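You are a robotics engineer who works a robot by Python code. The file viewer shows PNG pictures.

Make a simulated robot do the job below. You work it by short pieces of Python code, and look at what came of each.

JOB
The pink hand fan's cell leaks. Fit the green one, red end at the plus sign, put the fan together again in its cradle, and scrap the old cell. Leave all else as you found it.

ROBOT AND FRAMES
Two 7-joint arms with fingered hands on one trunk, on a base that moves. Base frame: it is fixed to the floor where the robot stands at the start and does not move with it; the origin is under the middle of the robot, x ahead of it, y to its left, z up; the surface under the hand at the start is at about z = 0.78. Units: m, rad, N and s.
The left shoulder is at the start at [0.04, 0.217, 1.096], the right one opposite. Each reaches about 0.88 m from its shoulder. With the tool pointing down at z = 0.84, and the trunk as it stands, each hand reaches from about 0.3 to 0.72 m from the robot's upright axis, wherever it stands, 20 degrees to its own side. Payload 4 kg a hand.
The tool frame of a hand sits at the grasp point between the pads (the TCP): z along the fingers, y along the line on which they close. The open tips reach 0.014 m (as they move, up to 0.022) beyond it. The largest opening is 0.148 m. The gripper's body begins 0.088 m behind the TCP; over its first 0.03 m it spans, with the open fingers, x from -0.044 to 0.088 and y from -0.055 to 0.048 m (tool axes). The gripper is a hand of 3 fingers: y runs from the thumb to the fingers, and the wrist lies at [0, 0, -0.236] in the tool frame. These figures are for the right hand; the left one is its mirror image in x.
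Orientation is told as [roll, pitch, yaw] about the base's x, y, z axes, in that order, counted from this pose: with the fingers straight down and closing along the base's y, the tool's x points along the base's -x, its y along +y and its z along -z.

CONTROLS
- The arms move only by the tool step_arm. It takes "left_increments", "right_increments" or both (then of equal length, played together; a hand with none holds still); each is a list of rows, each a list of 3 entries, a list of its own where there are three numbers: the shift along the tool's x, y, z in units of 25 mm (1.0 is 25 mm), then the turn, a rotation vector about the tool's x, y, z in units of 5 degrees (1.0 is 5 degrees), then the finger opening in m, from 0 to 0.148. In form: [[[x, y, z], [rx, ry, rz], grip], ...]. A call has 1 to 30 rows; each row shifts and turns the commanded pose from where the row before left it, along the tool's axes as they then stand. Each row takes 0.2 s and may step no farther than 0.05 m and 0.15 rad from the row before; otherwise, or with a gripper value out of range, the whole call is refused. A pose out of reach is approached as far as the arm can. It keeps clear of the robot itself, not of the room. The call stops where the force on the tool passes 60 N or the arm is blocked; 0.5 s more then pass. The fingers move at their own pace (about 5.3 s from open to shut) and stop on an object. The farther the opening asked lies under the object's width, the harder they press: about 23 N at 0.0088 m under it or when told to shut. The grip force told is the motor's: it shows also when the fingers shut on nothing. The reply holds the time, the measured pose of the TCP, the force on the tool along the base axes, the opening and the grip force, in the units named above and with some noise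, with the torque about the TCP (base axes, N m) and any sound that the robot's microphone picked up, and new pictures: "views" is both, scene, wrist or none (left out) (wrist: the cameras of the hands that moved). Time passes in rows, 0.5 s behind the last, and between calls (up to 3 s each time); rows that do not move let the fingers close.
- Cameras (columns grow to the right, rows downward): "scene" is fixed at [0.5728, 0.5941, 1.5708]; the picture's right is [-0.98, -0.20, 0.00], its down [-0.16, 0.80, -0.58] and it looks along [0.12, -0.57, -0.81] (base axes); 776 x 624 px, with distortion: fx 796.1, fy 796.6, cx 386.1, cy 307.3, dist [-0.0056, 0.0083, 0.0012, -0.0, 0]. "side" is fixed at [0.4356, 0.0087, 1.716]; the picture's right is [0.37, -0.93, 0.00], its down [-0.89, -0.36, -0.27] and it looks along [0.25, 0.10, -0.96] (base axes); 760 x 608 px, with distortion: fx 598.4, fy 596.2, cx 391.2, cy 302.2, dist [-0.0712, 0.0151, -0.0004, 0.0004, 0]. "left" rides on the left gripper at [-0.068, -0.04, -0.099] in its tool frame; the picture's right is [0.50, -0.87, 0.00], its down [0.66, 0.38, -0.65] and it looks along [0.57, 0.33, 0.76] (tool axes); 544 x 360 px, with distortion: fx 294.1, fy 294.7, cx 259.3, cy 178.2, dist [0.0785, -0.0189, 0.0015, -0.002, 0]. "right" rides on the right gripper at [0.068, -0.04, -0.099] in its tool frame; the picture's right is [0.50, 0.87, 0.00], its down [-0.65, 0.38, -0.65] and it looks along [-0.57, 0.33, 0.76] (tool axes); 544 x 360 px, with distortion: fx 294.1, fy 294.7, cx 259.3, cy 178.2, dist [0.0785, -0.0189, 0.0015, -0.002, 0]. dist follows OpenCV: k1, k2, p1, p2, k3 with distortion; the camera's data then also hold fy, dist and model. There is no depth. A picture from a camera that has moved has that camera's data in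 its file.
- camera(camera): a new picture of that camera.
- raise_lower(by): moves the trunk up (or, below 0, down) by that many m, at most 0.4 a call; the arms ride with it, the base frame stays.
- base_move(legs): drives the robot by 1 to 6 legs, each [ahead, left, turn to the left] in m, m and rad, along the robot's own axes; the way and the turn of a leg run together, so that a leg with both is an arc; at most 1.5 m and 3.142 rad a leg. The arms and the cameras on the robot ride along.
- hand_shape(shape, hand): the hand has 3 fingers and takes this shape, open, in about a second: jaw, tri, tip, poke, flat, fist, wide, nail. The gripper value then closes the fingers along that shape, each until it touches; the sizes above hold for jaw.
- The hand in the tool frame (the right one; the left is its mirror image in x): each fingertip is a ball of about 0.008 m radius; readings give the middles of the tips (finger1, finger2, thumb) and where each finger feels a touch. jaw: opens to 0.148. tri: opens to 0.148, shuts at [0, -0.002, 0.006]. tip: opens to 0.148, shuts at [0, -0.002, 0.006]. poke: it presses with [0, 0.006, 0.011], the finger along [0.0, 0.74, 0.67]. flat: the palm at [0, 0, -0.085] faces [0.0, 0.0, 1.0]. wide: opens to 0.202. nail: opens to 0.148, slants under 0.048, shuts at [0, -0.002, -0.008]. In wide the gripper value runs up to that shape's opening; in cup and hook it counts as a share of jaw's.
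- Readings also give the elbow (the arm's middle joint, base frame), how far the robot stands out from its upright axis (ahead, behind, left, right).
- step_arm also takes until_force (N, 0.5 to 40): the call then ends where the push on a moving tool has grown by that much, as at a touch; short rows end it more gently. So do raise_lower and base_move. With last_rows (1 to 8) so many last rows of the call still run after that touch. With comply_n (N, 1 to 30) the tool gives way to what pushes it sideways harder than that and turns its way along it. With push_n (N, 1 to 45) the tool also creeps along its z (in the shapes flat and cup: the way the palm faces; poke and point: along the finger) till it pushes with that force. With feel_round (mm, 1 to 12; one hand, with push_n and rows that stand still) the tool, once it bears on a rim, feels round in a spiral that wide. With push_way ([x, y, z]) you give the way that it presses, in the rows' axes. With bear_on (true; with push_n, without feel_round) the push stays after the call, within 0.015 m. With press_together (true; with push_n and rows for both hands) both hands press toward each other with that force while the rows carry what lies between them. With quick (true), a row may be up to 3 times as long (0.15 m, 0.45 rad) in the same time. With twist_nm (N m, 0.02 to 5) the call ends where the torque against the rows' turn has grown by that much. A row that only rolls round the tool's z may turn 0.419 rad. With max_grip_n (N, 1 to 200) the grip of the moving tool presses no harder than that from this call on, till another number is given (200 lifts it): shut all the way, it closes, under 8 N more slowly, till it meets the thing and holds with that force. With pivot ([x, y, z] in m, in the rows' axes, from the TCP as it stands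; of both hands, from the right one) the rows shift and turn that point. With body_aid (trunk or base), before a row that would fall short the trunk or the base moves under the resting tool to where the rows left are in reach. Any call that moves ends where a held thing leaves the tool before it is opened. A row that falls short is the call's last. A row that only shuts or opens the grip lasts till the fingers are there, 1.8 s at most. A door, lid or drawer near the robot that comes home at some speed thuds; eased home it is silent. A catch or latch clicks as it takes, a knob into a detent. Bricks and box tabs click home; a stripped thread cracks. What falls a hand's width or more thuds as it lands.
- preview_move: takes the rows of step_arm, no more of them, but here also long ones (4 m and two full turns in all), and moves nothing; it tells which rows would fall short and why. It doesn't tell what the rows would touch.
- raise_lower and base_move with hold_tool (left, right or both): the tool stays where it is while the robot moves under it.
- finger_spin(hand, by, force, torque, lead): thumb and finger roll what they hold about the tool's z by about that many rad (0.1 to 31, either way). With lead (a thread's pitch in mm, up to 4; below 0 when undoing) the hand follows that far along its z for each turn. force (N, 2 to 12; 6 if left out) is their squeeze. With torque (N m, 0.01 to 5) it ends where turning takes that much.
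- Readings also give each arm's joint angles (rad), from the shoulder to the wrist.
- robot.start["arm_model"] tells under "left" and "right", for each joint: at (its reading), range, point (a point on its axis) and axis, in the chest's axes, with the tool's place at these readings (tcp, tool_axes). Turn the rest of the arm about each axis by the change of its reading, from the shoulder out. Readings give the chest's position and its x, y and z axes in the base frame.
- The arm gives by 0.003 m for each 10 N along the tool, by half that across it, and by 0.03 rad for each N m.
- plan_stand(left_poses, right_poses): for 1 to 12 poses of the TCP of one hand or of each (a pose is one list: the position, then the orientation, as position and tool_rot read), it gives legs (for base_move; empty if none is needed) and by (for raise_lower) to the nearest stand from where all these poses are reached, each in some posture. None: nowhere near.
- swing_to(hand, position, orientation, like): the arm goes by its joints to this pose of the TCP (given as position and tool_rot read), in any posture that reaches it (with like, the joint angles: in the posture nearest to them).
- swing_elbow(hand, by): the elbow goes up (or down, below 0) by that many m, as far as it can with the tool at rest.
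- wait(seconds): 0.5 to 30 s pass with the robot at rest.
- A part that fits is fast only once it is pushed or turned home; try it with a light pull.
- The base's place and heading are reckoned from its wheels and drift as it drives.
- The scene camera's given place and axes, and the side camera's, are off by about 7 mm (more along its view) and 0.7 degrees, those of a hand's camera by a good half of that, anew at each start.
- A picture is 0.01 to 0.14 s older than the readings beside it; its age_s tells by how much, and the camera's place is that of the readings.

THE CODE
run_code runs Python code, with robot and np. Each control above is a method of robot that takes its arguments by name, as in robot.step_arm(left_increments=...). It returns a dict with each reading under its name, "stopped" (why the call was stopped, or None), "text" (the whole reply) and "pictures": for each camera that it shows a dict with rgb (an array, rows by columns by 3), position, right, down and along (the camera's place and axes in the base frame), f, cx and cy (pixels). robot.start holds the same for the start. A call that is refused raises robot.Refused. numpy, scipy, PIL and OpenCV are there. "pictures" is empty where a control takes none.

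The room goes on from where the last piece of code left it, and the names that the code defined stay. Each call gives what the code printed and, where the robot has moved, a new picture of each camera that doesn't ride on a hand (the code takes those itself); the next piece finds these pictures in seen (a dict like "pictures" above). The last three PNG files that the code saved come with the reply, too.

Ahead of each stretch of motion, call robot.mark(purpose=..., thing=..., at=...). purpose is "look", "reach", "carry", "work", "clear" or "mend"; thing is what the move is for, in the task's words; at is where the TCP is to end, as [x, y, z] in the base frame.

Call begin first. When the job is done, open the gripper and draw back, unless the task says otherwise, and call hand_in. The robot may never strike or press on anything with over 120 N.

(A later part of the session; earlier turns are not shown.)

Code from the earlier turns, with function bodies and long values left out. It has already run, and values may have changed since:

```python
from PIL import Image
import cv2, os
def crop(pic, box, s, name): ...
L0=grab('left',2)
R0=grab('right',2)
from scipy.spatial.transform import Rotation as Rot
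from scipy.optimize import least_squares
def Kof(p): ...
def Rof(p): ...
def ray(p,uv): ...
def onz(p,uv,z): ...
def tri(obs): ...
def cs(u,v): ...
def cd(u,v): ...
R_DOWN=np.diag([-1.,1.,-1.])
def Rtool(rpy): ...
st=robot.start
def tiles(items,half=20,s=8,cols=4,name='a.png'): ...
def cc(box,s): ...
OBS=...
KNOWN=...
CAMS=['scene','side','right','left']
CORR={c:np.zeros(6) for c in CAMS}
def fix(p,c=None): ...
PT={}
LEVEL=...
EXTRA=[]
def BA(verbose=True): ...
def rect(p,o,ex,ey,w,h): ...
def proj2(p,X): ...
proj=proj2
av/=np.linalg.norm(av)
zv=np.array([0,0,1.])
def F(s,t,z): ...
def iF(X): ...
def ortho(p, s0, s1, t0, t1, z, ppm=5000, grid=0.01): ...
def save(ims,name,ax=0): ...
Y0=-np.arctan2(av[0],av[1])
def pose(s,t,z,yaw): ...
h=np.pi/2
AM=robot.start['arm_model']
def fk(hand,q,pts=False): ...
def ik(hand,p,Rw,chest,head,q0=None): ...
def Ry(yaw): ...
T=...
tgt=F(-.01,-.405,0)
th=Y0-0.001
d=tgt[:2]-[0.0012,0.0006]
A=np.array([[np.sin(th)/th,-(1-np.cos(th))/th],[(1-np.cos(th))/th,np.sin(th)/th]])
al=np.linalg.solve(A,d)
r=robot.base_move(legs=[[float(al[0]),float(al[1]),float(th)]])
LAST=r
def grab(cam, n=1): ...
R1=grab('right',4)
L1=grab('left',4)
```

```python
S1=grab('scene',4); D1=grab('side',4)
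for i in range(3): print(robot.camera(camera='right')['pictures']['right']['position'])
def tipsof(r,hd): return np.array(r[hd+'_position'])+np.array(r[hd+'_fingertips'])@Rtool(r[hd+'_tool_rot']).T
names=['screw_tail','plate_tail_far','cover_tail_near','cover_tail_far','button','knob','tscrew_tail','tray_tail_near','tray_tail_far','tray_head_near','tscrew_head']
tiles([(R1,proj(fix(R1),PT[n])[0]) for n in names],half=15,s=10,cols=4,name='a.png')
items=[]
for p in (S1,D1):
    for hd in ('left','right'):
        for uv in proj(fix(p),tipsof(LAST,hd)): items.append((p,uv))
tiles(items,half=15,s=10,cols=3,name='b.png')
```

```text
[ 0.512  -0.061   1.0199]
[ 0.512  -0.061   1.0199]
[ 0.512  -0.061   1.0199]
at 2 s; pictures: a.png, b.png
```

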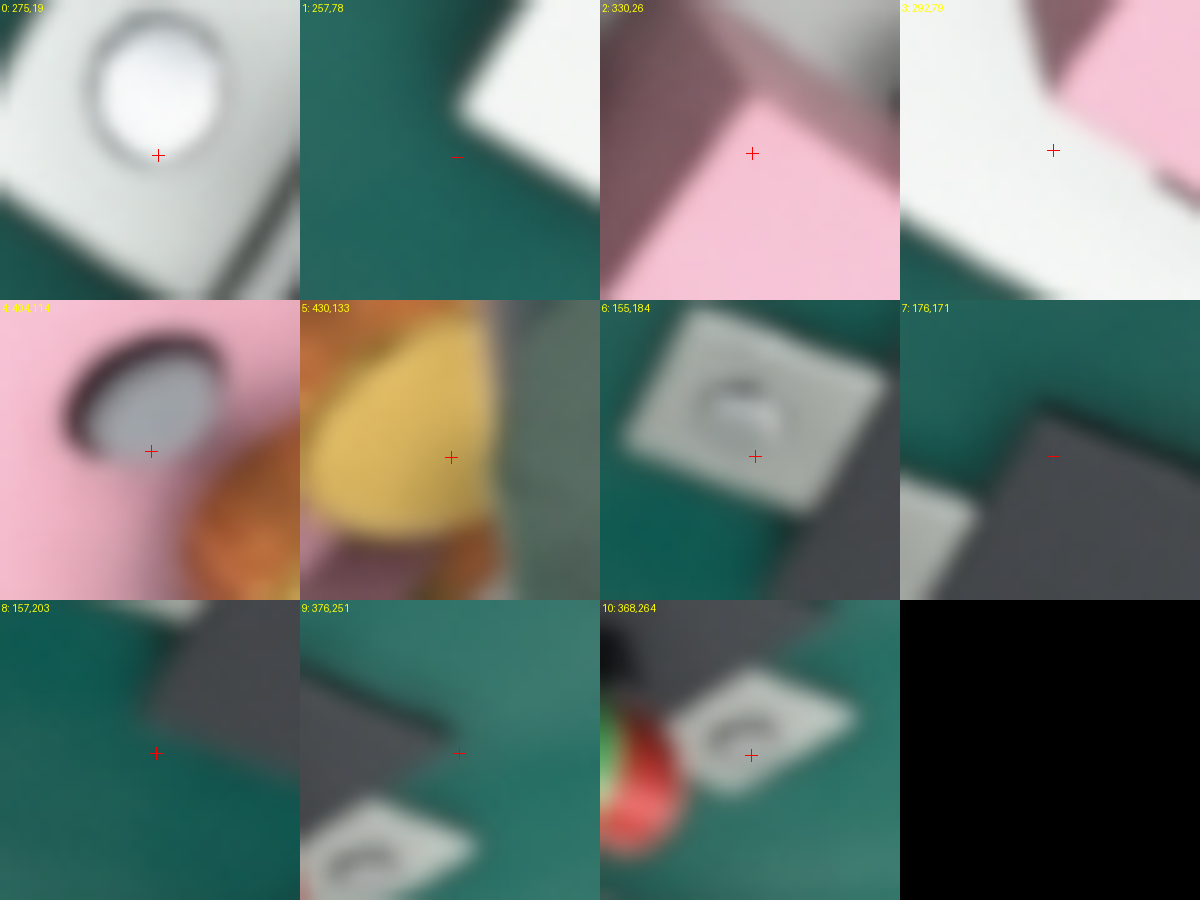

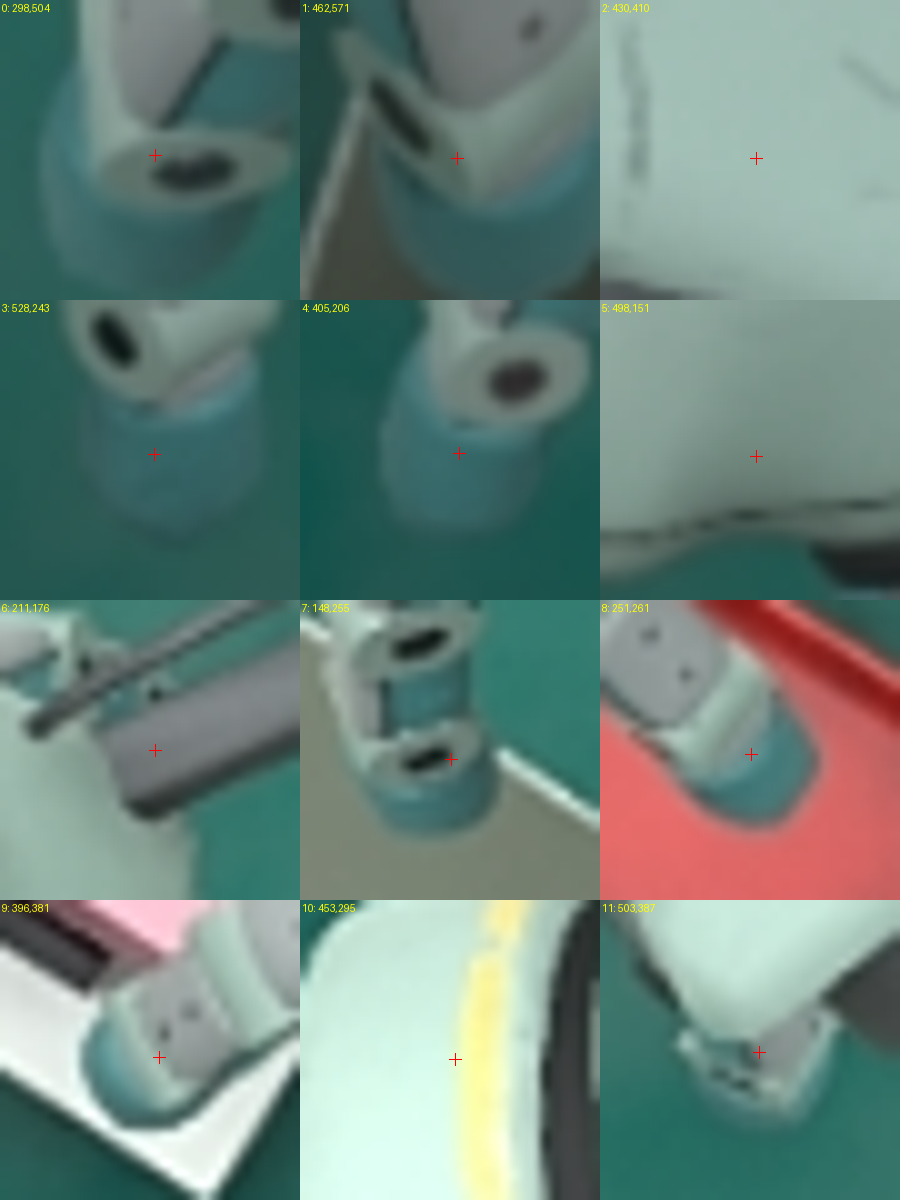

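```python
def tl(u0,v0,x,y,s=10,W=300): return (u0+(x%W)/s-.5, v0+(y%W)/s-.5)
for n,a in dict(screw_tail=(275,19,159,92),plate_tail_far=(257,78,451,117),cover_tail_near=(330,26,757,88),cover_tail_far=(292,79,1052,100),button=(404,114,153,410),tscrew_tail=(155,184,742,420),tray_tail_near=(176,171,1042,410),tray_tail_far=(157,203,140,717),tray_head_near=(376,251,453,741),tscrew_head=(368,264,748,742)).items():
    OBS.append((n,R1,tl(*a),.5))
R0['old']=True
KNOWN=[(W,p,uv,s*2.5) for W,p,uv,s in KNOWN]
tL,tR=tipsof(LAST,'left'),tipsof(LAST,'right')
KNOWN+=[(tL[0],S1,tl(298,504,150,190),1.5),(tL[1],S1,tl(462,571,492,195),1.5),(tR[0],S1,tl(528,243,175,460),1.2),(tR[1],S1,tl(405,206,458,462),1.2),
 (tL[1],D1,tl(148,255,436,778),1.),(tL[2],D1,tl(251,261,756,768),1.),(tR[0],D1,tl(396,381,145,1066),1.),(tR[2],D1,tl(503,387,768,1068),1.5)]
CACHE={}
def BA(verbose=True,show=None):
    names=sorted({o[0] for o in OBS})
    for n in names:
        if n not in PT:
            ob=[(fix(p),uv) for k,p,uv,s in OBS if k==n]
            PT[n]=tri(ob)[0] if len(ob)>1 else onz(*ob[0],0.8)
    pics=[]
    for k,p,uv,s in OBS:
        if p['cam'] in('left','right') and not any(p is q for q in pics): pics.append(p)
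    x0=np.concatenate([CORR[c] for c in CAMS]+[PT[n] for n in names]+[np.zeros(6*len(pics))])
    def un(x):
        C={c:x[6*i:6*i+6] for i,c in enumerate(CAMS)}; X={n:x[24+3*i:27+3*i] for i,n in enumerate(names)}
        J={id(p):x[24+3*len(names)+6*i:][:6] for i,p in enumerate(pics)}
        return C,X,J
    def FX(p,c):
        key=(id(p),c.tobytes())
        if key not in CACHE: CACHE[key]=fix(p,c)
        return CACHE[key]
    def res(x):
        C,X,J=un(x); r=[]
        for k,p,uv,s in OBS: r.append((proj(FX(p,C[p['cam']]+J.get(id(p),0)),X[k])[0]-uv)/s)
        for W,p,uv,s in KNOWN: r.append((proj(FX(p,C[p['cam']]),W)[0]-uv)/s)
        for c in CAMS:
            f=1 if c in('scene','side') else .55
            r.append(C[c]/(np.array([.005,.005,.008,.009,.009,.009])*f))
        for p in pics: r.append(J[id(p)]/(np.array([.003]*3+[.004]*3) if p.get('old') else np.array([.0004]*3+[.002]*3)))
        for g in LEVEL:
            z=np.array([X[n][2] for n in g if n in X]); r.append((z-z.mean())/.0003)
        for e in EXTRA: r.append(np.atleast_1d(e(X)))
        return np.concatenate(r)
    s=least_squares(res,x0,x_scale=.001,loss='soft_l1',f_scale=2,max_nfev=25,ftol=1e-4); CACHE.clear()
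    C,X,J=un(s.x); CORR.update(C); PT.update(X)
    for p in pics: p['J']=J[id(p)]
    cov=np.linalg.inv(s.jac.T@s.jac+1e-3*np.eye(len(s.x))); sd=np.sqrt(np.diag(cov))
    print('cost',s.cost)
    for c in CAMS: print(c,CORR[c])
    for i,n in enumerate(names):
        if show is None or any(n.startswith(k) for k in show): print(n,(iF(PT[n])*1000).round(1),(sd[24+3*i:27+3*i]*1000).round(1))
    for i,o in enumerate(OBS):
        e=s.fun[2*i:2*i+2]
        if np.abs(e).max()>2.2: print('  big',o[0],o[1]['cam'],e)
BA()

CMD={hd:[np.array(LAST[hd+'_position']),Rtool(LAST[hd+'_tool_rot']),.148] for hd in('left','right')}
def rows_to(hd,path):
    p,R,g=CMD[hd]; rows=[]
    for p2,R2,g2 in path:
        rows.append([(R.T@(p2-p)/.025).tolist(),(Rot.from_matrix(R.T@R2).as_rotvec()/np.radians(5)).tolist(),float(g2)]); p,R=p2,R2
    return rows
def line(a,b,n,ease=True,g=None):
    out=[]; rv=Rot.from_matrix(b[1]@a[1].T).as_rotvec()
    for i in range(1,n+1):
        u=i/n; u=(1-np.cos(np.pi*u))/2*.7+.3*u if ease else u
        out.append([a[0]+(b[0]-a[0])*u,Rot.from_rotvec(rv*u).as_matrix()@a[1],b[2] if g is None else g])
    return out
def show(r,hds=('left','right')):
    print('t',r['time'],'stopped',r['stopped'],{k:v for k,v in r.items() if 'sound' in k or 'touch' in k or 'mean' in k})
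    for hd in hds:
        print(' ',hd,'stz',(iF(r[hd+'_position'])*1000).round(1),'rot',(np.array(r[hd+'_tool_rot'])-[0,0,Y0]).round(3),'F',r[hd+'_contact_force'],'M',r[hd+'_moment'],'w',r[hd+'_grip_width'],'gf',r[hd+'_grasp_force'],'\n    tips',r[hd+'_fingertips'])
def run(left=None,right=None,quiet=False,**kw):
    global LAST
    a={}
    if left: a['left_increments']=rows_to('left',left)
    if right: a['right_increments']=rows_to('right',right)
    r=robot.step_arm(**a,**kw); LAST=r
    for hd,pa in(('left',left),('right',right)):
        if pa:
            CMD[hd]=list(pa[-1])
            if r['stopped'] or 'push_n' in kw or 'comply_n' in kw: CMD[hd][0]=np.array(r[hd+'_position'])
    if not quiet: show(r,[hd for hd,pa in(('left',left),('right',right)) if pa])
    return r
def mark(pu,th,p): robot.mark(purpose=pu,thing=th,at=[float(x) for x in p])
def up2(p,name,s=2): Image.fromarray(p['rgb']).resize((p['rgb'].shape[1]*s,p['rgb'].shape[0]*s),Image.LANCZOS).save(name)
k=iF(PT['knob'])
tg=[F(k[0]-.004,k[1],.885),Ry(0),.034]
mark('reach',"the hand fan's knob",F(k[0],k[1],.838))
r=run(right=line(CMD['right'],tg,19))
print(r['text'])
R2=grab('right',4); up2(R2,'a.png')
```

```text
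cost 29.012518391500905
scene [-0.0086 -0.0075 -0.0024 -0.0096  0.0032 -0.0097]
side [-0.0008 -0.0042  0.0027  0.0136  0.0016  0.0008]
right [0.0044 0.0051 0.002  0.0041 0.0012 0.0086]
left [-0.  0.  0.  0.  0. -0.]
button [-20.2   1.1 825.3] [0.7 0.8 1.6]
cover_tail_far [-108.4   20.1  823.2] [0.8 1.  1.6]
cover_tail_near [-108.   -19.5  822.4] [0.7 0.9 1.6]
head_top [ 49.6   1.3 865.6] [0.7 0.8 1.6]
knob [ -0.5   0.9 837.3] [0.7 0.8 1.6]
plate_head_far [ 93.7  45.9 787.6] [0.9 0.8 1.7]
plate_head_near [ 94.1 -42.9 787.6] [0.8 0.8 1.7]
plate_tail_far [-120.4   45.6  787.7] [0.9 1.1 1.7]
plate_tail_near [-120.   -43.9  787.6] [0.8 1.  1.7]
screw_head [105.8   2.1 784.6] [0.8 0.8 1.8]
screw_tail [-131.9    0.8  784.6] [0.8 1.1 1.8]
tray_head_far [157.  241.3 783.5] [1.5 1.1 1.9]
tray_head_near [157.3 182.2 783.5] [1.2 1.  1.8]
tray_tail_far [-141.2  240.7  783.3] [1.3 1.4 1.9]
tray_tail_near [-140.8  181.4  783.3] [1.2 1.3 1.9]
tscrew_head [170.3 212.  784.6] [1.4 1.  1.8]
tscrew_tail [-153.5  210.8  784.6] [1.3 1.4 1.8]
  big cover_tail_far side [ 0.4409 -2.4029]
t 7.3 stopped None {}
  right stz [ -4.9  -1.3 887.2] rot [ 0.001 -0.006  0.001] F [0.3, -1.0, 0.0] M [-0.02, 0.0, -0.03] w 0.0328 gf 0.0 
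    tips [[0.0211, 0.012, 0.006], [-0.021, 0.0124, 0.0059], [-0.0001, -0.0253, 0.0059]]
time: 7.3
left_position: [0.6141, 0.3384, 0.9584]
left_tool_rot: [-0.001, 0.001, -0.197]
left_contact_force: [0.1, -0.2, -0.3]
left_moment: [-0.03, 0.04, -0.02]
left_grip_width: 0.1479
left_grasp_force: 0.1
left_shape: jaw
left_fingertips: [[-0.0708, 0.0407, 0.0053], [0.0709, 0.041, 0.0058], [-0.0002, -0.0813, 0.0063]]
left_joint angles: [1.696, 0.923, -1.36, 2.194, -2.114, 2.218, -1.054]
left_elbow: [0.5625, 0.6079, 1.1343]
right_position: [0.5869, 0.1094, 0.8872]
right_tool_rot: [0.001, -0.006, -0.189]
right_contact_force: [0.3, -1.0, 0.0]
right_moment: [-0.02, 0.0, -0.03]
right_grip_width: 0.0328
right_grasp_force: 0.0
right_shape: jaw
right_fingertips: [[0.0211, 0.012, 0.006], [-0.021, 0.0124, 0.0059], [-0.0001, -0.0253, 0.0059]]
right_joint angles: [1.51, 0.223, -1.4, 1.927, -2.335, 2.161, 2.505]
right_elbow: [0.5303, -0.1671, 1.0822]
right joints allow a turn about the tool's z of: [0.873, -5.76]
trunk travel left (down, up): [-0.266, 0.239]
robot x, y, heading: [0.1932, 0.1826, -0.197]
stands out: [0.481, 0.276, 0.56, 0.328]
chest position: [0.1937, 0.1814, 1.0959]
chest axes: [[0.9804, -0.197, -0.0044], [0.197, 0.9804, -0.0012], [0.0045, 0.0003, 1.0]]
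at 7 s; pictures: scene, side, a.png
```

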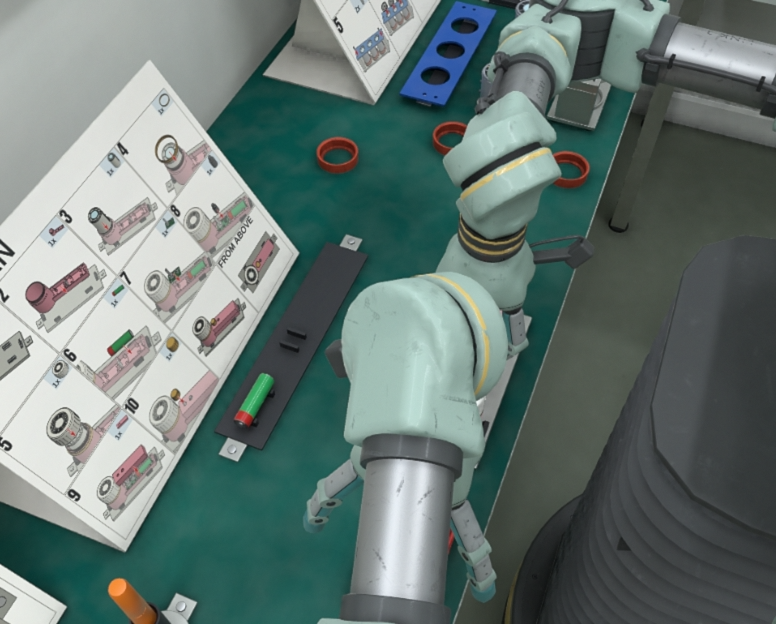

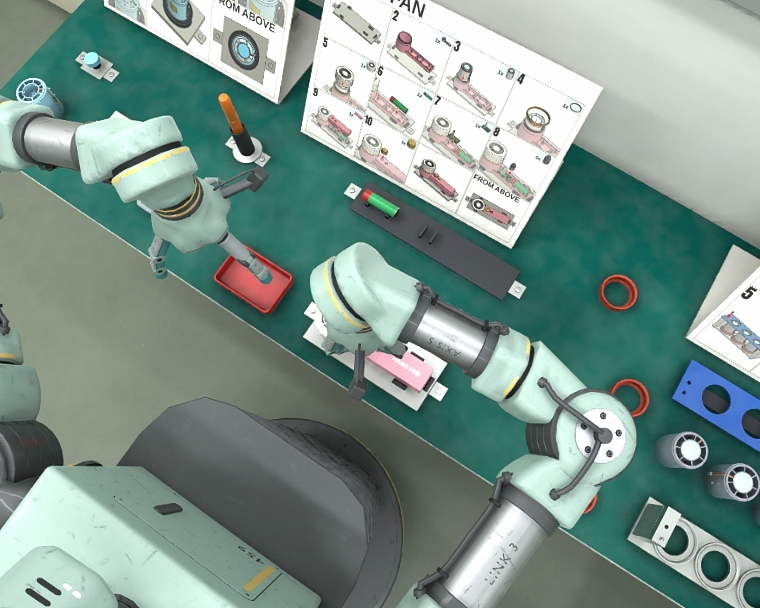

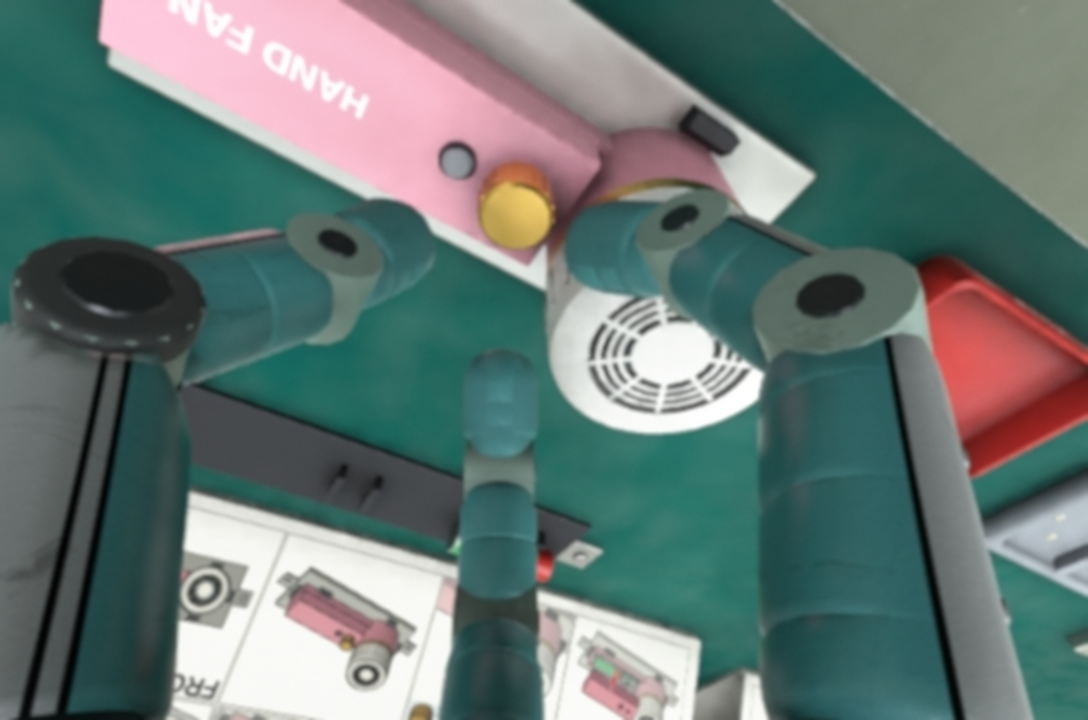

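```python
def intool(p,r,hd):
    R=Rtool(r[hd+'_tool_rot']); q=dict(p); q['position']=R.T@(np.array(p['position'])-np.array(r[hd+'_position']))
    for k in('right','down','along'): q[k]=R.T@np.array(p[k])
    return q
for p,rr,hd in((R2,LAST,'right'),(R0,st,'right'),(L0,st,'left'),(grab('left'),LAST,'left')):
    q=intool(p,rr,hd); print(q['position'],q['right'],q['down'],q['along'])
R2t=intool(R2,LAST,'right'); R0t=intool(R0,st,'right'); L0t=intool(L0,st,'left'); r2=LAST
names=['knob','button','head_top','cover_tail_far','plate_tail_far','plate_head_near','tray_head_near','tscrew_head']
it=[(R2,proj(fix(R2),PT[n])[0]) for n in names]
it+=[(R2,uv) for uv in proj(fix(R2t),np.array(LAST['right_fingertips']))]+[(R0,proj(fix(R0t),np.array(st['right_fingertips']))[1])]
tiles(it,half=30,s=5,cols=4)
print([np.round(i[1],1) for i in it])
```

```text
[ 0.0675 -0.0397 -0.1006] [ 0.4998  0.8661 -0.0005] [-0.6563  0.3783 -0.6529] [-0.5652  0.3267  0.7575]
[ 0.0676 -0.04   -0.0988] [0.4996 0.8663 0.0027] [-0.6544  0.3796 -0.6538] [-0.5675  0.3249  0.7566]
[-0.0697 -0.0404 -0.0998] [ 0.501  -0.8655 -0.0009] [ 0.6537  0.3792 -0.6549] [0.5672 0.3274 0.7557]
[-0.0681 -0.04   -0.0987] [ 0.5002 -0.8659 -0.0004] [ 0.6543  0.3783 -0.6548] [0.5672 0.3272 0.7558]
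[array([258.4, 103.6]), array([228.4,  77.3]), array([336.9, 171.7]), array([49.1, 15.1]), array([53.6, 28.8]), array([408.3,  82.4]), array([295.6, 260.6]), array([290.7, 275.8]), array([301.6, 117.5]), array([252.4, 183.4]), array([197.3, 116. ]), array([252.8, 254.4])]
at 7 s; pictures: a.png
```

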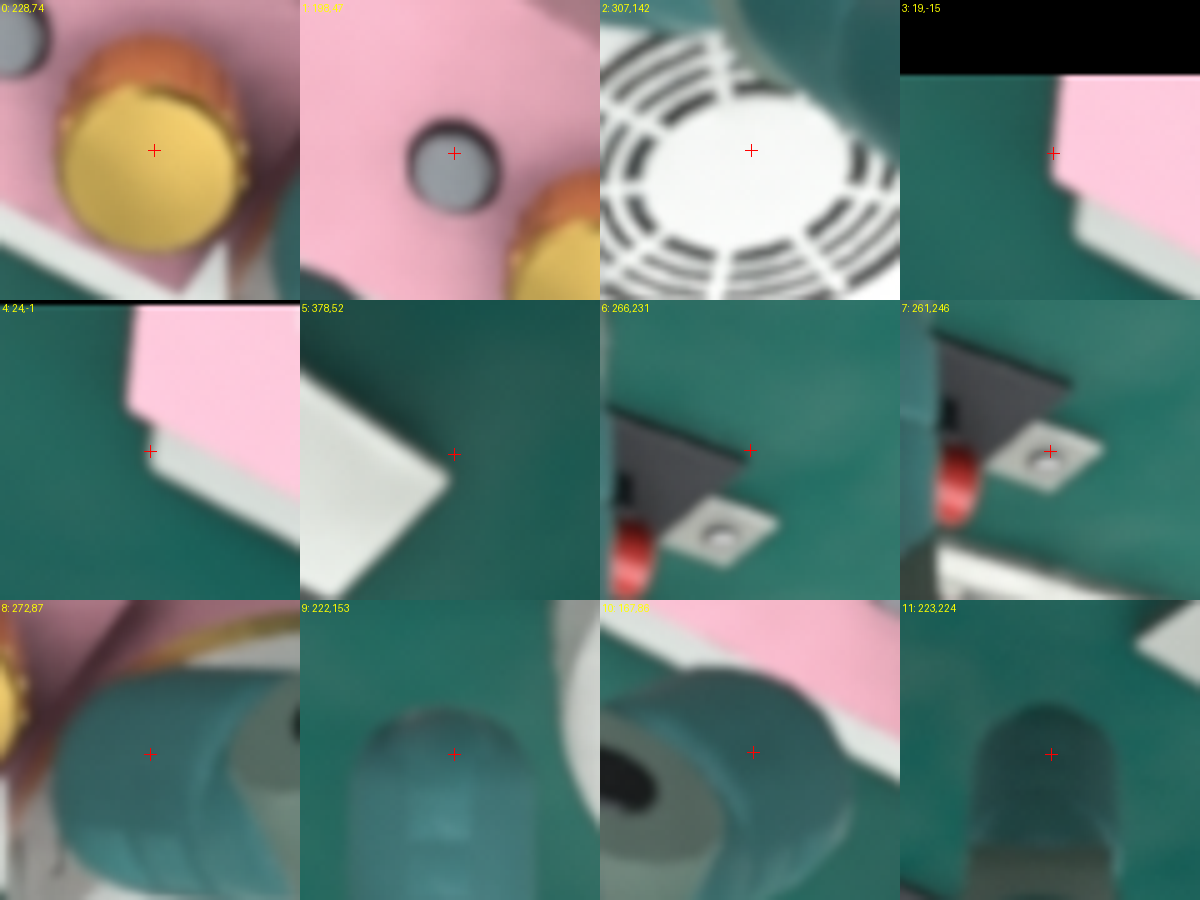

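```python
for n,a in dict(knob=(228,74,152,170),button=(198,47,453,171),head_top=(307,142,747,170),cover_tail_far=(19,-15,1050,180),plate_tail_far=(24,-1,148,469),plate_head_near=(378,52,453,480),tray_head_near=(266,231,749,463),tscrew_head=(261,246,1046,460)).items():
    OBS.append((n,R2,tl(*a,s=5),.5))
ft=np.array(LAST['right_fingertips'])
Rt_=dict(R2t); Rt_['position']=np.array([.068,-.0398,-.099]); Rt_['right']=np.array([.5,.866,0]); Rt_['down']=np.array([-.6548,.378,-.6545]); Rt_['along']=np.array([-.5668,.3272,.756])
Lt_=dict(L0t); Lt_['position']=np.array([-.068,-.0398,-.099]); Lt_['right']=np.array([.5,-.866,0]); Lt_['down']=np.array([.6548,.378,-.6545]); Lt_['along']=np.array([.5668,.3272,.756])
KNOWN+=[(ft[0],Rt_,tl(272,87,150,778,5),1.5),(ft[1],Rt_,tl(222,153,442,790,5),1.2),(ft[2],Rt_,tl(167,86,748,775,5),1.5),(np.array(st['right_fingertips'][1]),Rt_,tl(223,224,1046,769,5),1.2)]
BA()
c=fix(Rt_)
u=np.array([.866,.5,0]); wv=np.array([.5,-.866,0])
for nm,uv in(('distal',(680,216)),('mid',(830,294)),('dist edge',(731,203)),('dist in',(637,236)),('mid out',(918,268)),('mid in',(755,315))):
    o,d=ray(c,(uv[0]/2-.25,uv[1]/2-.25))
    for w in(.009,.011):
        X=o+d*(w-o@wv)/(d@wv); print(nm,w,X@u,X[2])
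```

```text
cost 38.92908686792349
scene [-0.0089 -0.0072 -0.0023 -0.0099  0.0029 -0.0109]
side [-0.0004 -0.0034  0.0028  0.0127  0.0019 -0.0004]
right [0.0048 0.0034 0.0025 0.0046 0.002  0.0087]
left [-0. -0. -0.  0. -0. -0.]
button [-20.2   1.1 824.7] [0.6 0.5 0.9]
cover_tail_far [-108.3   20.3  823. ] [0.6 0.5 0.9]
cover_tail_near [-108.   -19.4  822. ] [0.6 0.5 1. ]
head_top [ 49.6   1.5 865. ] [0.6 0.5 0.9]
knob [ -0.5   1.  836.9] [0.6 0.4 0.9]
plate_head_far [ 93.8  46.2 787.6] [0.8 0.7 1. ]
plate_head_near [ 94.6 -42.4 787.8] [0.7 0.6 1. ]
plate_tail_far [-120.4   45.5  787.7] [0.7 0.6 1. ]
plate_tail_near [-119.9  -43.9  787.5] [0.7 0.6 1. ]
screw_head [105.9   2.4 784.3] [0.7 0.6 1.2]
screw_tail [-131.8    0.9  784.3] [0.7 0.6 1.2]
tray_head_far [156.9 241.7 783.4] [1.2 0.9 1.2]
tray_head_near [157.2 182.6 783.4] [1.1 0.8 1.2]
tray_tail_far [-141.4  240.7  783.2] [1.1 0.9 1.2]
tray_tail_near [-140.8  181.4  783.2] [1.  0.8 1.2]
tscrew_head [170.  212.5 784.3] [1.1 0.8 1.2]
tscrew_tail [-153.6  210.8  784.3] [1.1 0.8 1.2]
  big cover_tail_far side [ 0.5497 -2.6729]
distal 0.009 0.040305478529624766 -0.010510882828257864
distal 0.011 0.040331946954969805 -0.013838438051921545
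mid 0.009 0.0522559445867503 -0.04110387405097762
mid 0.011 0.05183475384593057 -0.0432854293717268
dist edge 0.009 0.047872313177450776 -0.01353318654737612
dist edge 0.011 0.047615331327906095 -0.016747527612166857
dist in 0.009 0.03281165679513168 -0.010418665530869328
dist in 0.011 0.033118840463967195 -0.013749675173654191
mid out 0.009 0.06084645481660053 -0.04224509157993782
mid out 0.011 0.0601034673669293 -0.04438389739744715
mid in 0.009 0.044005584147566335 -0.039789117541971675
mid in 0.011 0.04389344825507712 -0.04201992305930047
at 7 s; pictures: none, as the robot has not moved
```

```python
def tcp_from_pic(p,hd):
    n=Rt_ if hd=='right' else Lt_
    R=Rof(p).T@Rof(n); U,_,Vt=np.linalg.svd(R); R=U@Vt
    return np.array(p['position'])-R@n['position'],R
def rpy(R): return Rot.from_matrix(R@R_DOWN).as_euler('xyz')-[0,0,Y0]
pp,RR=tcp_from_pic(R2,'right'); print(iF(pp),rpy(RR))
CMD['right'][0]=(pp+np.array(LAST['right_position']))/2
k=iF(PT['knob'])
tg=[F(k[0]-.002,k[1],.848),Ry(0),.034]
r=run(right=line(CMD['right'],tg,8),until_force=3)
R3=grab('right',4); up2(R3,'a.png'); pp,RR=tcp_from_pic(R3,'right'); print(iF(pp),rpy(RR))
names=['knob','button','head_top','plate_head_near','tray_head_near','tscrew_head']
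tiles([(R3,proj(fix(R3),PT[n])[0]) for n in names],half=30,s=5,cols=3,name='b.png')
```

```text
[-0.0049 -0.0011  0.8887] [ 0.0004 -0.0038  0.001 ]
t 9.6 stopped None {}
  right stz [ -2.6  -0.8 848. ] rot [ 0.001 -0.005  0.001] F [-0.1, -0.8, 0.8] M [-0.02, -0.01, 0.01] w 0.0328 gf 0.0 
    tips [[0.0211, 0.012, 0.006], [-0.021, 0.0124, 0.0059], [-0.0001, -0.0253, 0.0059]]
[-0.0019 -0.0002  0.8481] [ 0.0008 -0.0033  0.0007]
at 10 s; pictures: scene, side, a.png, b.png
```

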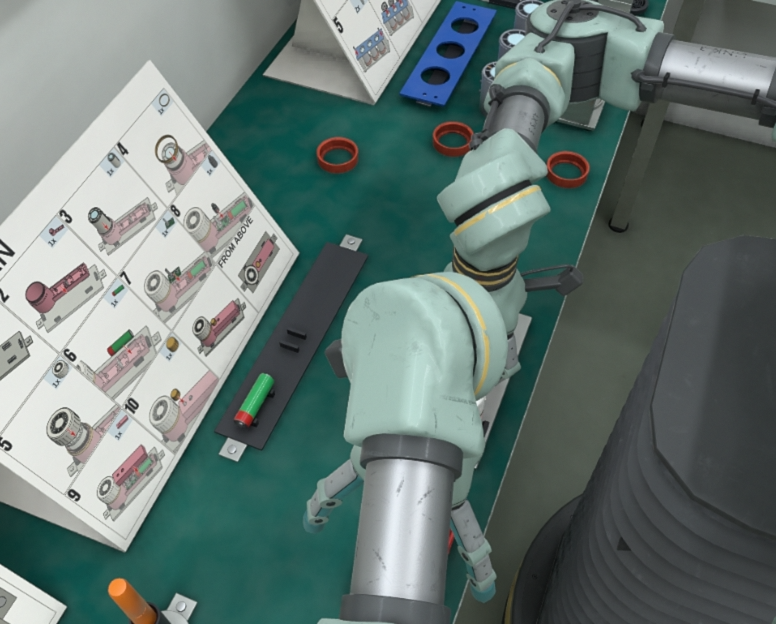

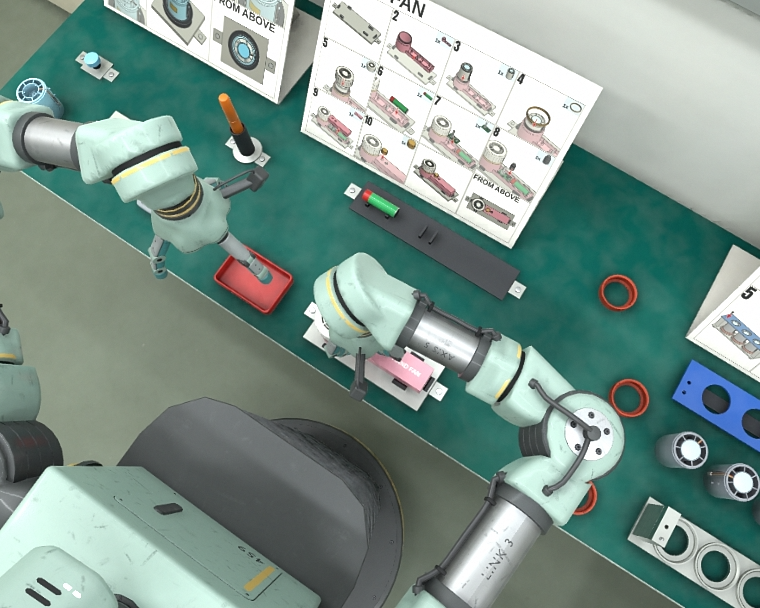

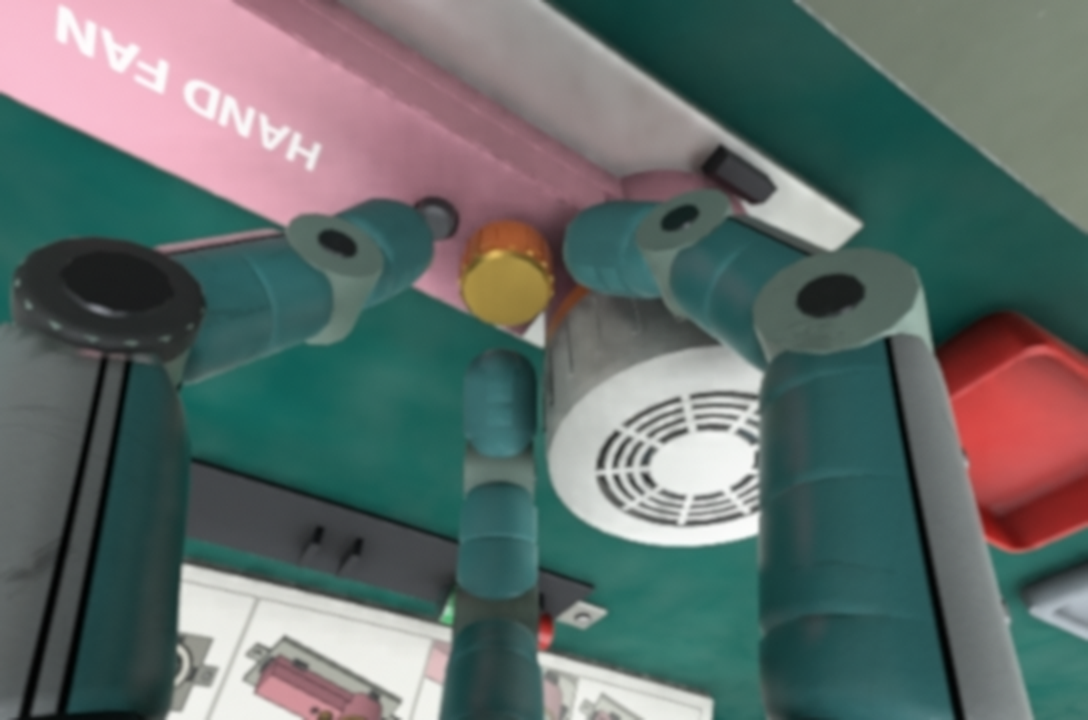

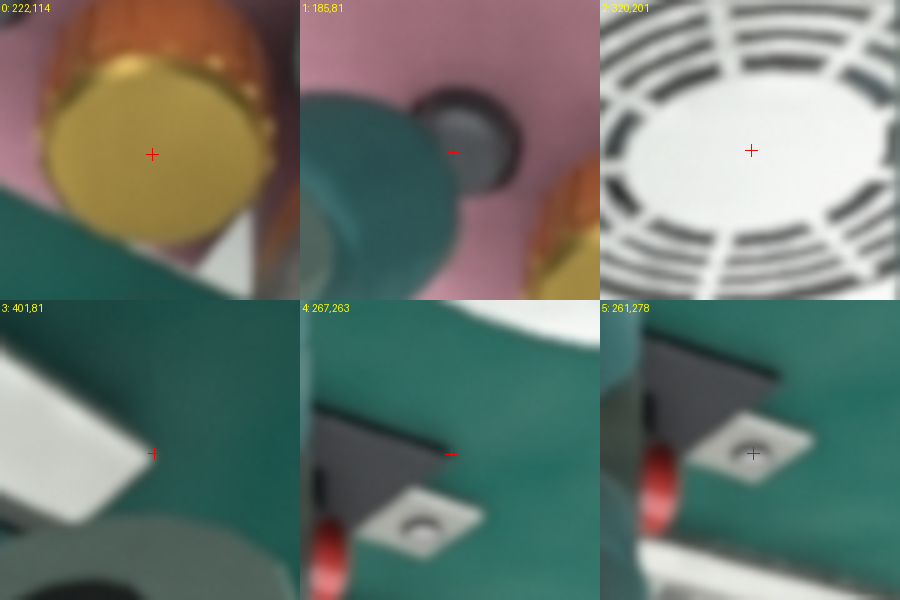

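```python
for n,a in dict(knob=(222,114,155,160),button=(185,81,459,150),head_top=(320,201,754,156),plate_head_near=(401,81,156,457),tray_head_near=(267,263,450,456),tscrew_head=(261,278,752,457)).items():
    OBS.append((n,R3,tl(*a,s=5),.6))
CMD['right'][0]=(pp+np.array(LAST['right_position']))/2
tg=[F(-.0004,.001,.8398),Ry(0),.028]
r=run(right=line(CMD['right'],tg,4),until_force=2.5)
if not r['stopped']:
    c=CMD['right']; r=run(right=[[c[0],c[1],0.0]]*3,max_grip_n=18); print(r['text'])
R4=grab('right',4); up2(R4,'a.png'); pp,RR=tcp_from_pic(R4,'right'); print(iF(pp),rpy(RR))
```

```text
t 10.8 stopped None {'right_touch': [None, None, [-0.0008, -0.0213, 0.014]]}
  right stz [ -1.2   0.8 839.3] rot [ 0.001 -0.005  0.001] F [0.8, 0.7, 1.3] M [-0.04, -0.03, 0.0] w 0.0276 gf 0.1 
    tips [[0.0192, 0.0118, 0.006], [-0.0194, 0.0104, 0.0062], [-0.0002, -0.0228, 0.0058]]
t 13.2 stopped None {'left_mean force': [-0.01, -0.04, 0.06], 'right_mean force': [-0.14, -1.41, 1.95], 'right_touch': [[0.0092, 0.0059, 0.0043], [-0.0093, 0.0068, 0.0057], [0.0014, -0.0102, 0.0052]]}
  right stz [ -1.3   1.2 839. ] rot [-0.001 -0.005  0.001] F [0.3, -0.1, 0.7] M [-0.04, 0.04, -0.02] w 0.0194 gf 18.3 
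    tips [[0.0137, 0.008, 0.0046], [-0.0139, 0.0071, 0.0056], [-0.0005, -0.0138, 0.0036]]
time: 13.2
left_position: [0.6141, 0.3385, 0.9584]
left_tool_rot: [-0.001, 0.001, -0.197]
left_contact_force: [-0.5, 0.3, -1.1]
left_mean force: [-0.01, -0.04, 0.06]
left_moment: [-0.03, 0.0, 0.01]
left_grip_width: 0.1479
left_grasp_force: 0.1
left_shape: jaw
left_fingertips: [[-0.0708, 0.0407, 0.0053], [0.0709, 0.041, 0.0058], [-0.0002, -0.0813, 0.0063]]
left_joint angles: [1.696, 0.923, -1.36, 2.194, -2.114, 2.218, -1.056]
left_elbow: [0.5625, 0.6079, 1.1343]
right_position: [0.5901, 0.1125, 0.839]
right_tool_rot: [-0.001, -0.005, -0.189]
right_contact_force: [0.3, -0.1, 0.7]
right_mean force: [-0.14, -1.41, 1.95]
right_moment: [-0.04, 0.04, -0.02]
right_grip_width: 0.0194
right_grasp_force: 18.3
right_shape: jaw
right_fingertips: [[0.0137, 0.008, 0.0046], [-0.0139, 0.0071, 0.0056], [-0.0005, -0.0138, 0.0036]]
right_touch: [[0.0092, 0.0059, 0.0043], [-0.0093, 0.0068, 0.0057], [0.0014, -0.0102, 0.0052]]
right_joint angles: [1.422, 0.218, -1.457, 1.906, -2.403, 2.094, 2.52]
right_elbow: [0.5278, -0.158, 1.048]
right joints allow a turn about the tool's z of: [0.873, -5.76]
trunk travel left (down, up): [-0.266, 0.239]
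robot x, y, heading: [0.1932, 0.1826, -0.197]
stands out: [0.48, 0.276, 0.56, 0.323]
chest position: [0.1936, 0.1814, 1.0959]
chest axes: [[0.9804, -0.197, -0.0043], [0.197, 0.9804, -0.0012], [0.0044, 0.0003, 1.0]]
[-0.0006  0.0018  0.8391] [-0.0012 -0.0035 -0.0003]
at 13 s; pictures: scene, side, a.png
```

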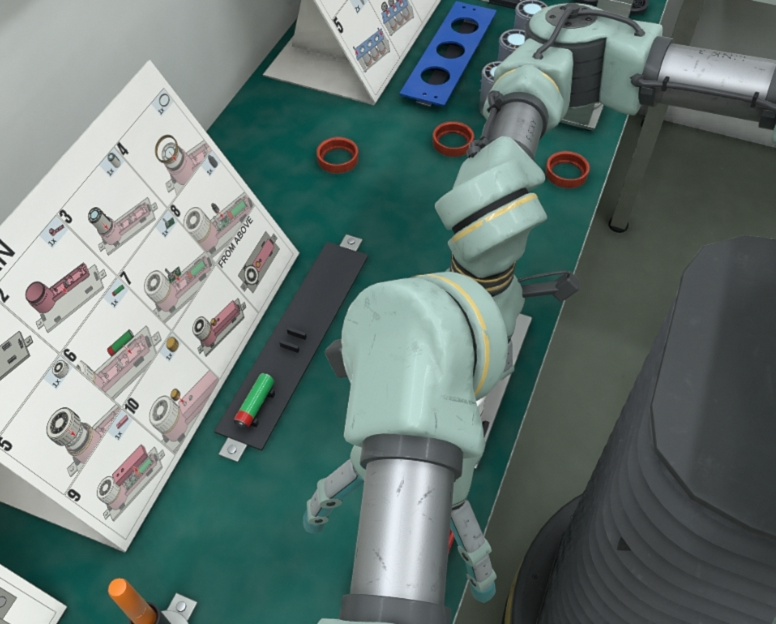

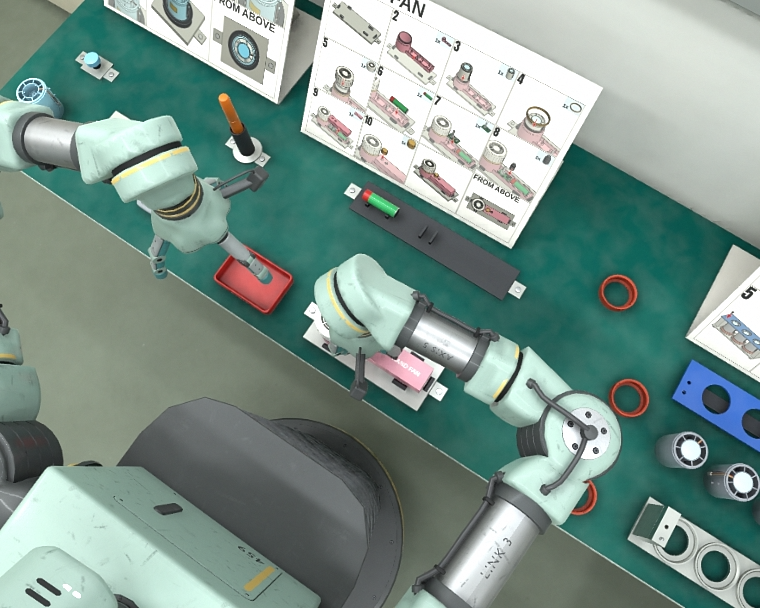

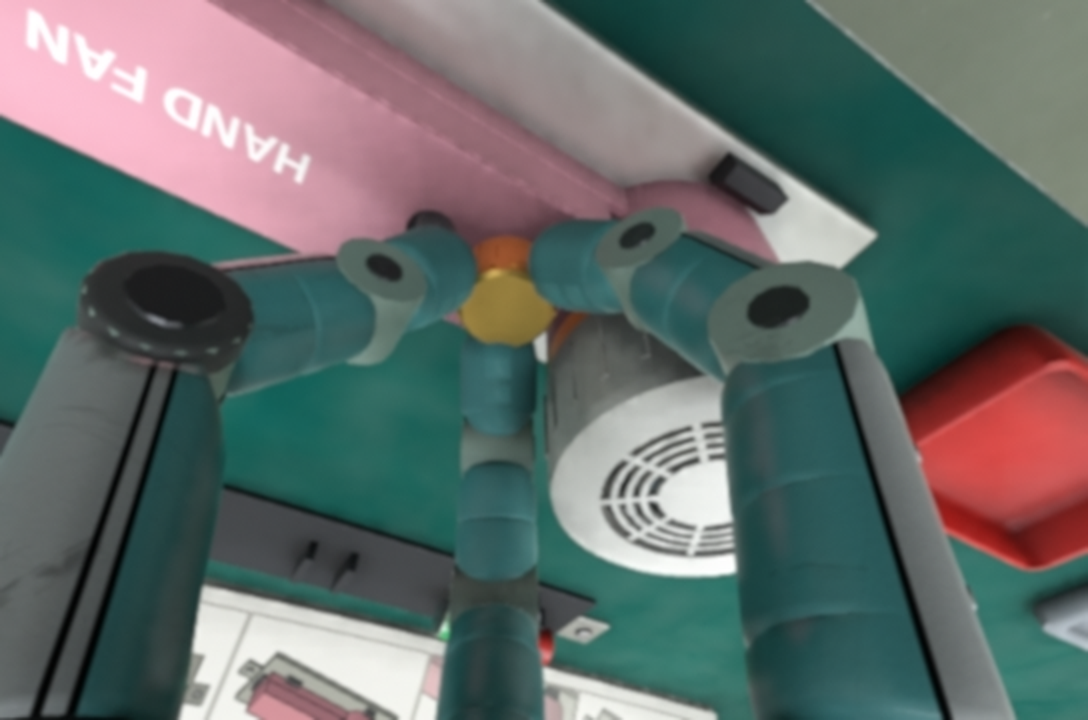

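```python
KNOB_CMD=[CMD['right'][0].copy(),CMD['right'][1].copy(),0.0]; KNOB_MEAS=(pp+np.array(LAST['right_position']))/2; KNOB_R=LAST
c=CMD['right']; tg=[c[0]+zv*.005,c[1],0.0]
r=run(right=line(c,tg,5,ease=False)+[tg]*2)
R5=grab('right',4); up2(R5,'a.png'); pp,RR=tcp_from_pic(R5,'right'); print(iF(pp),rpy(RR))
```

```text
t 14.8 stopped None {'left_mean force': [0.25, 0.32, 0.51], 'right_mean force': [-0.5, -2.08, -1.02], 'right_touch': [[0.0091, 0.0069, 0.0049], [-0.009, 0.0065, 0.0048], [0.0006, -0.0099, 0.0062]]}
  right stz [ -1.    2.3 843.6] rot [-0.001 -0.005  0.001] F [-0.5, -1.9, -1.8] M [-0.1, 0.0, 0.0] w 0.0187 gf 17.7 
    tips [[0.0137, 0.008, 0.0046], [-0.0137, 0.0083, 0.0052], [-0.0005, -0.0138, 0.0036]]
[-0.0015  0.0026  0.843 ] [-0.0025 -0.0031  0.0007]
at 15 s; pictures: scene, side, a.png
```

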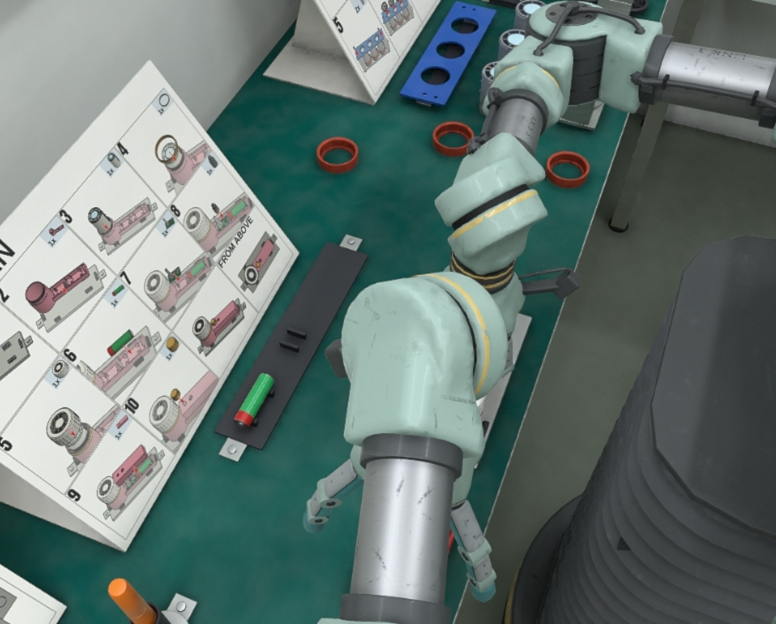

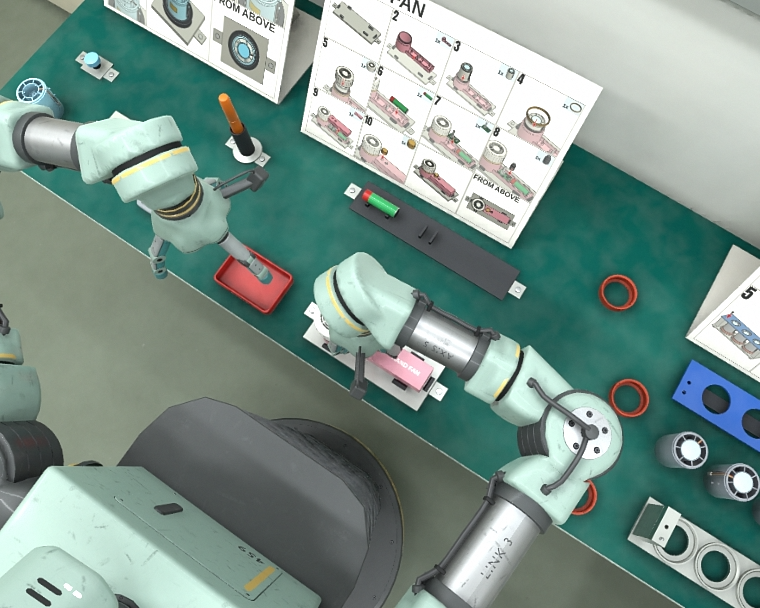

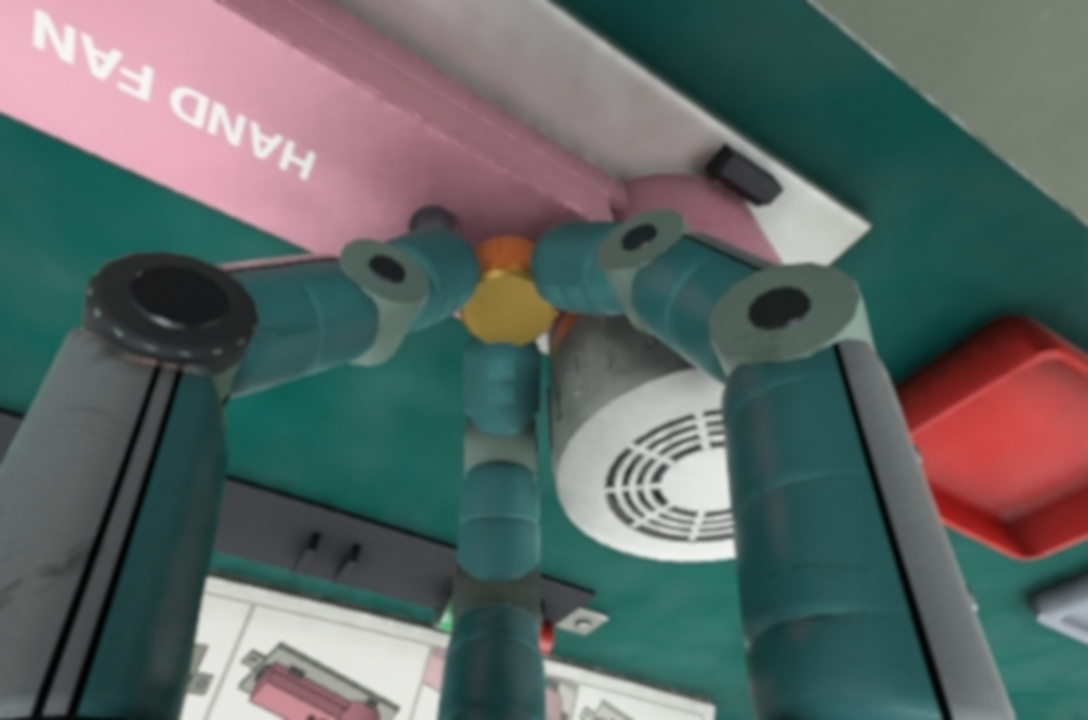

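```python
save([ortho(fix(p),-.11,.1,-.06,.03,.8225) for p in (R3,R4,R5)],'a.png')
save([ortho(fix(p),.0,.1,-.04,.04,.865) for p in (R3,R4,R5)],'b.png',1)
ims=[np.array(Image.fromarray(p['rgb']).crop((90,0,450,120)).resize((1440,480),Image.LANCZOS)) for p in (R4,R5)]
save(ims,'c.png')
```

```text
at 15 s; pictures: a.png, b.png, c.png
```

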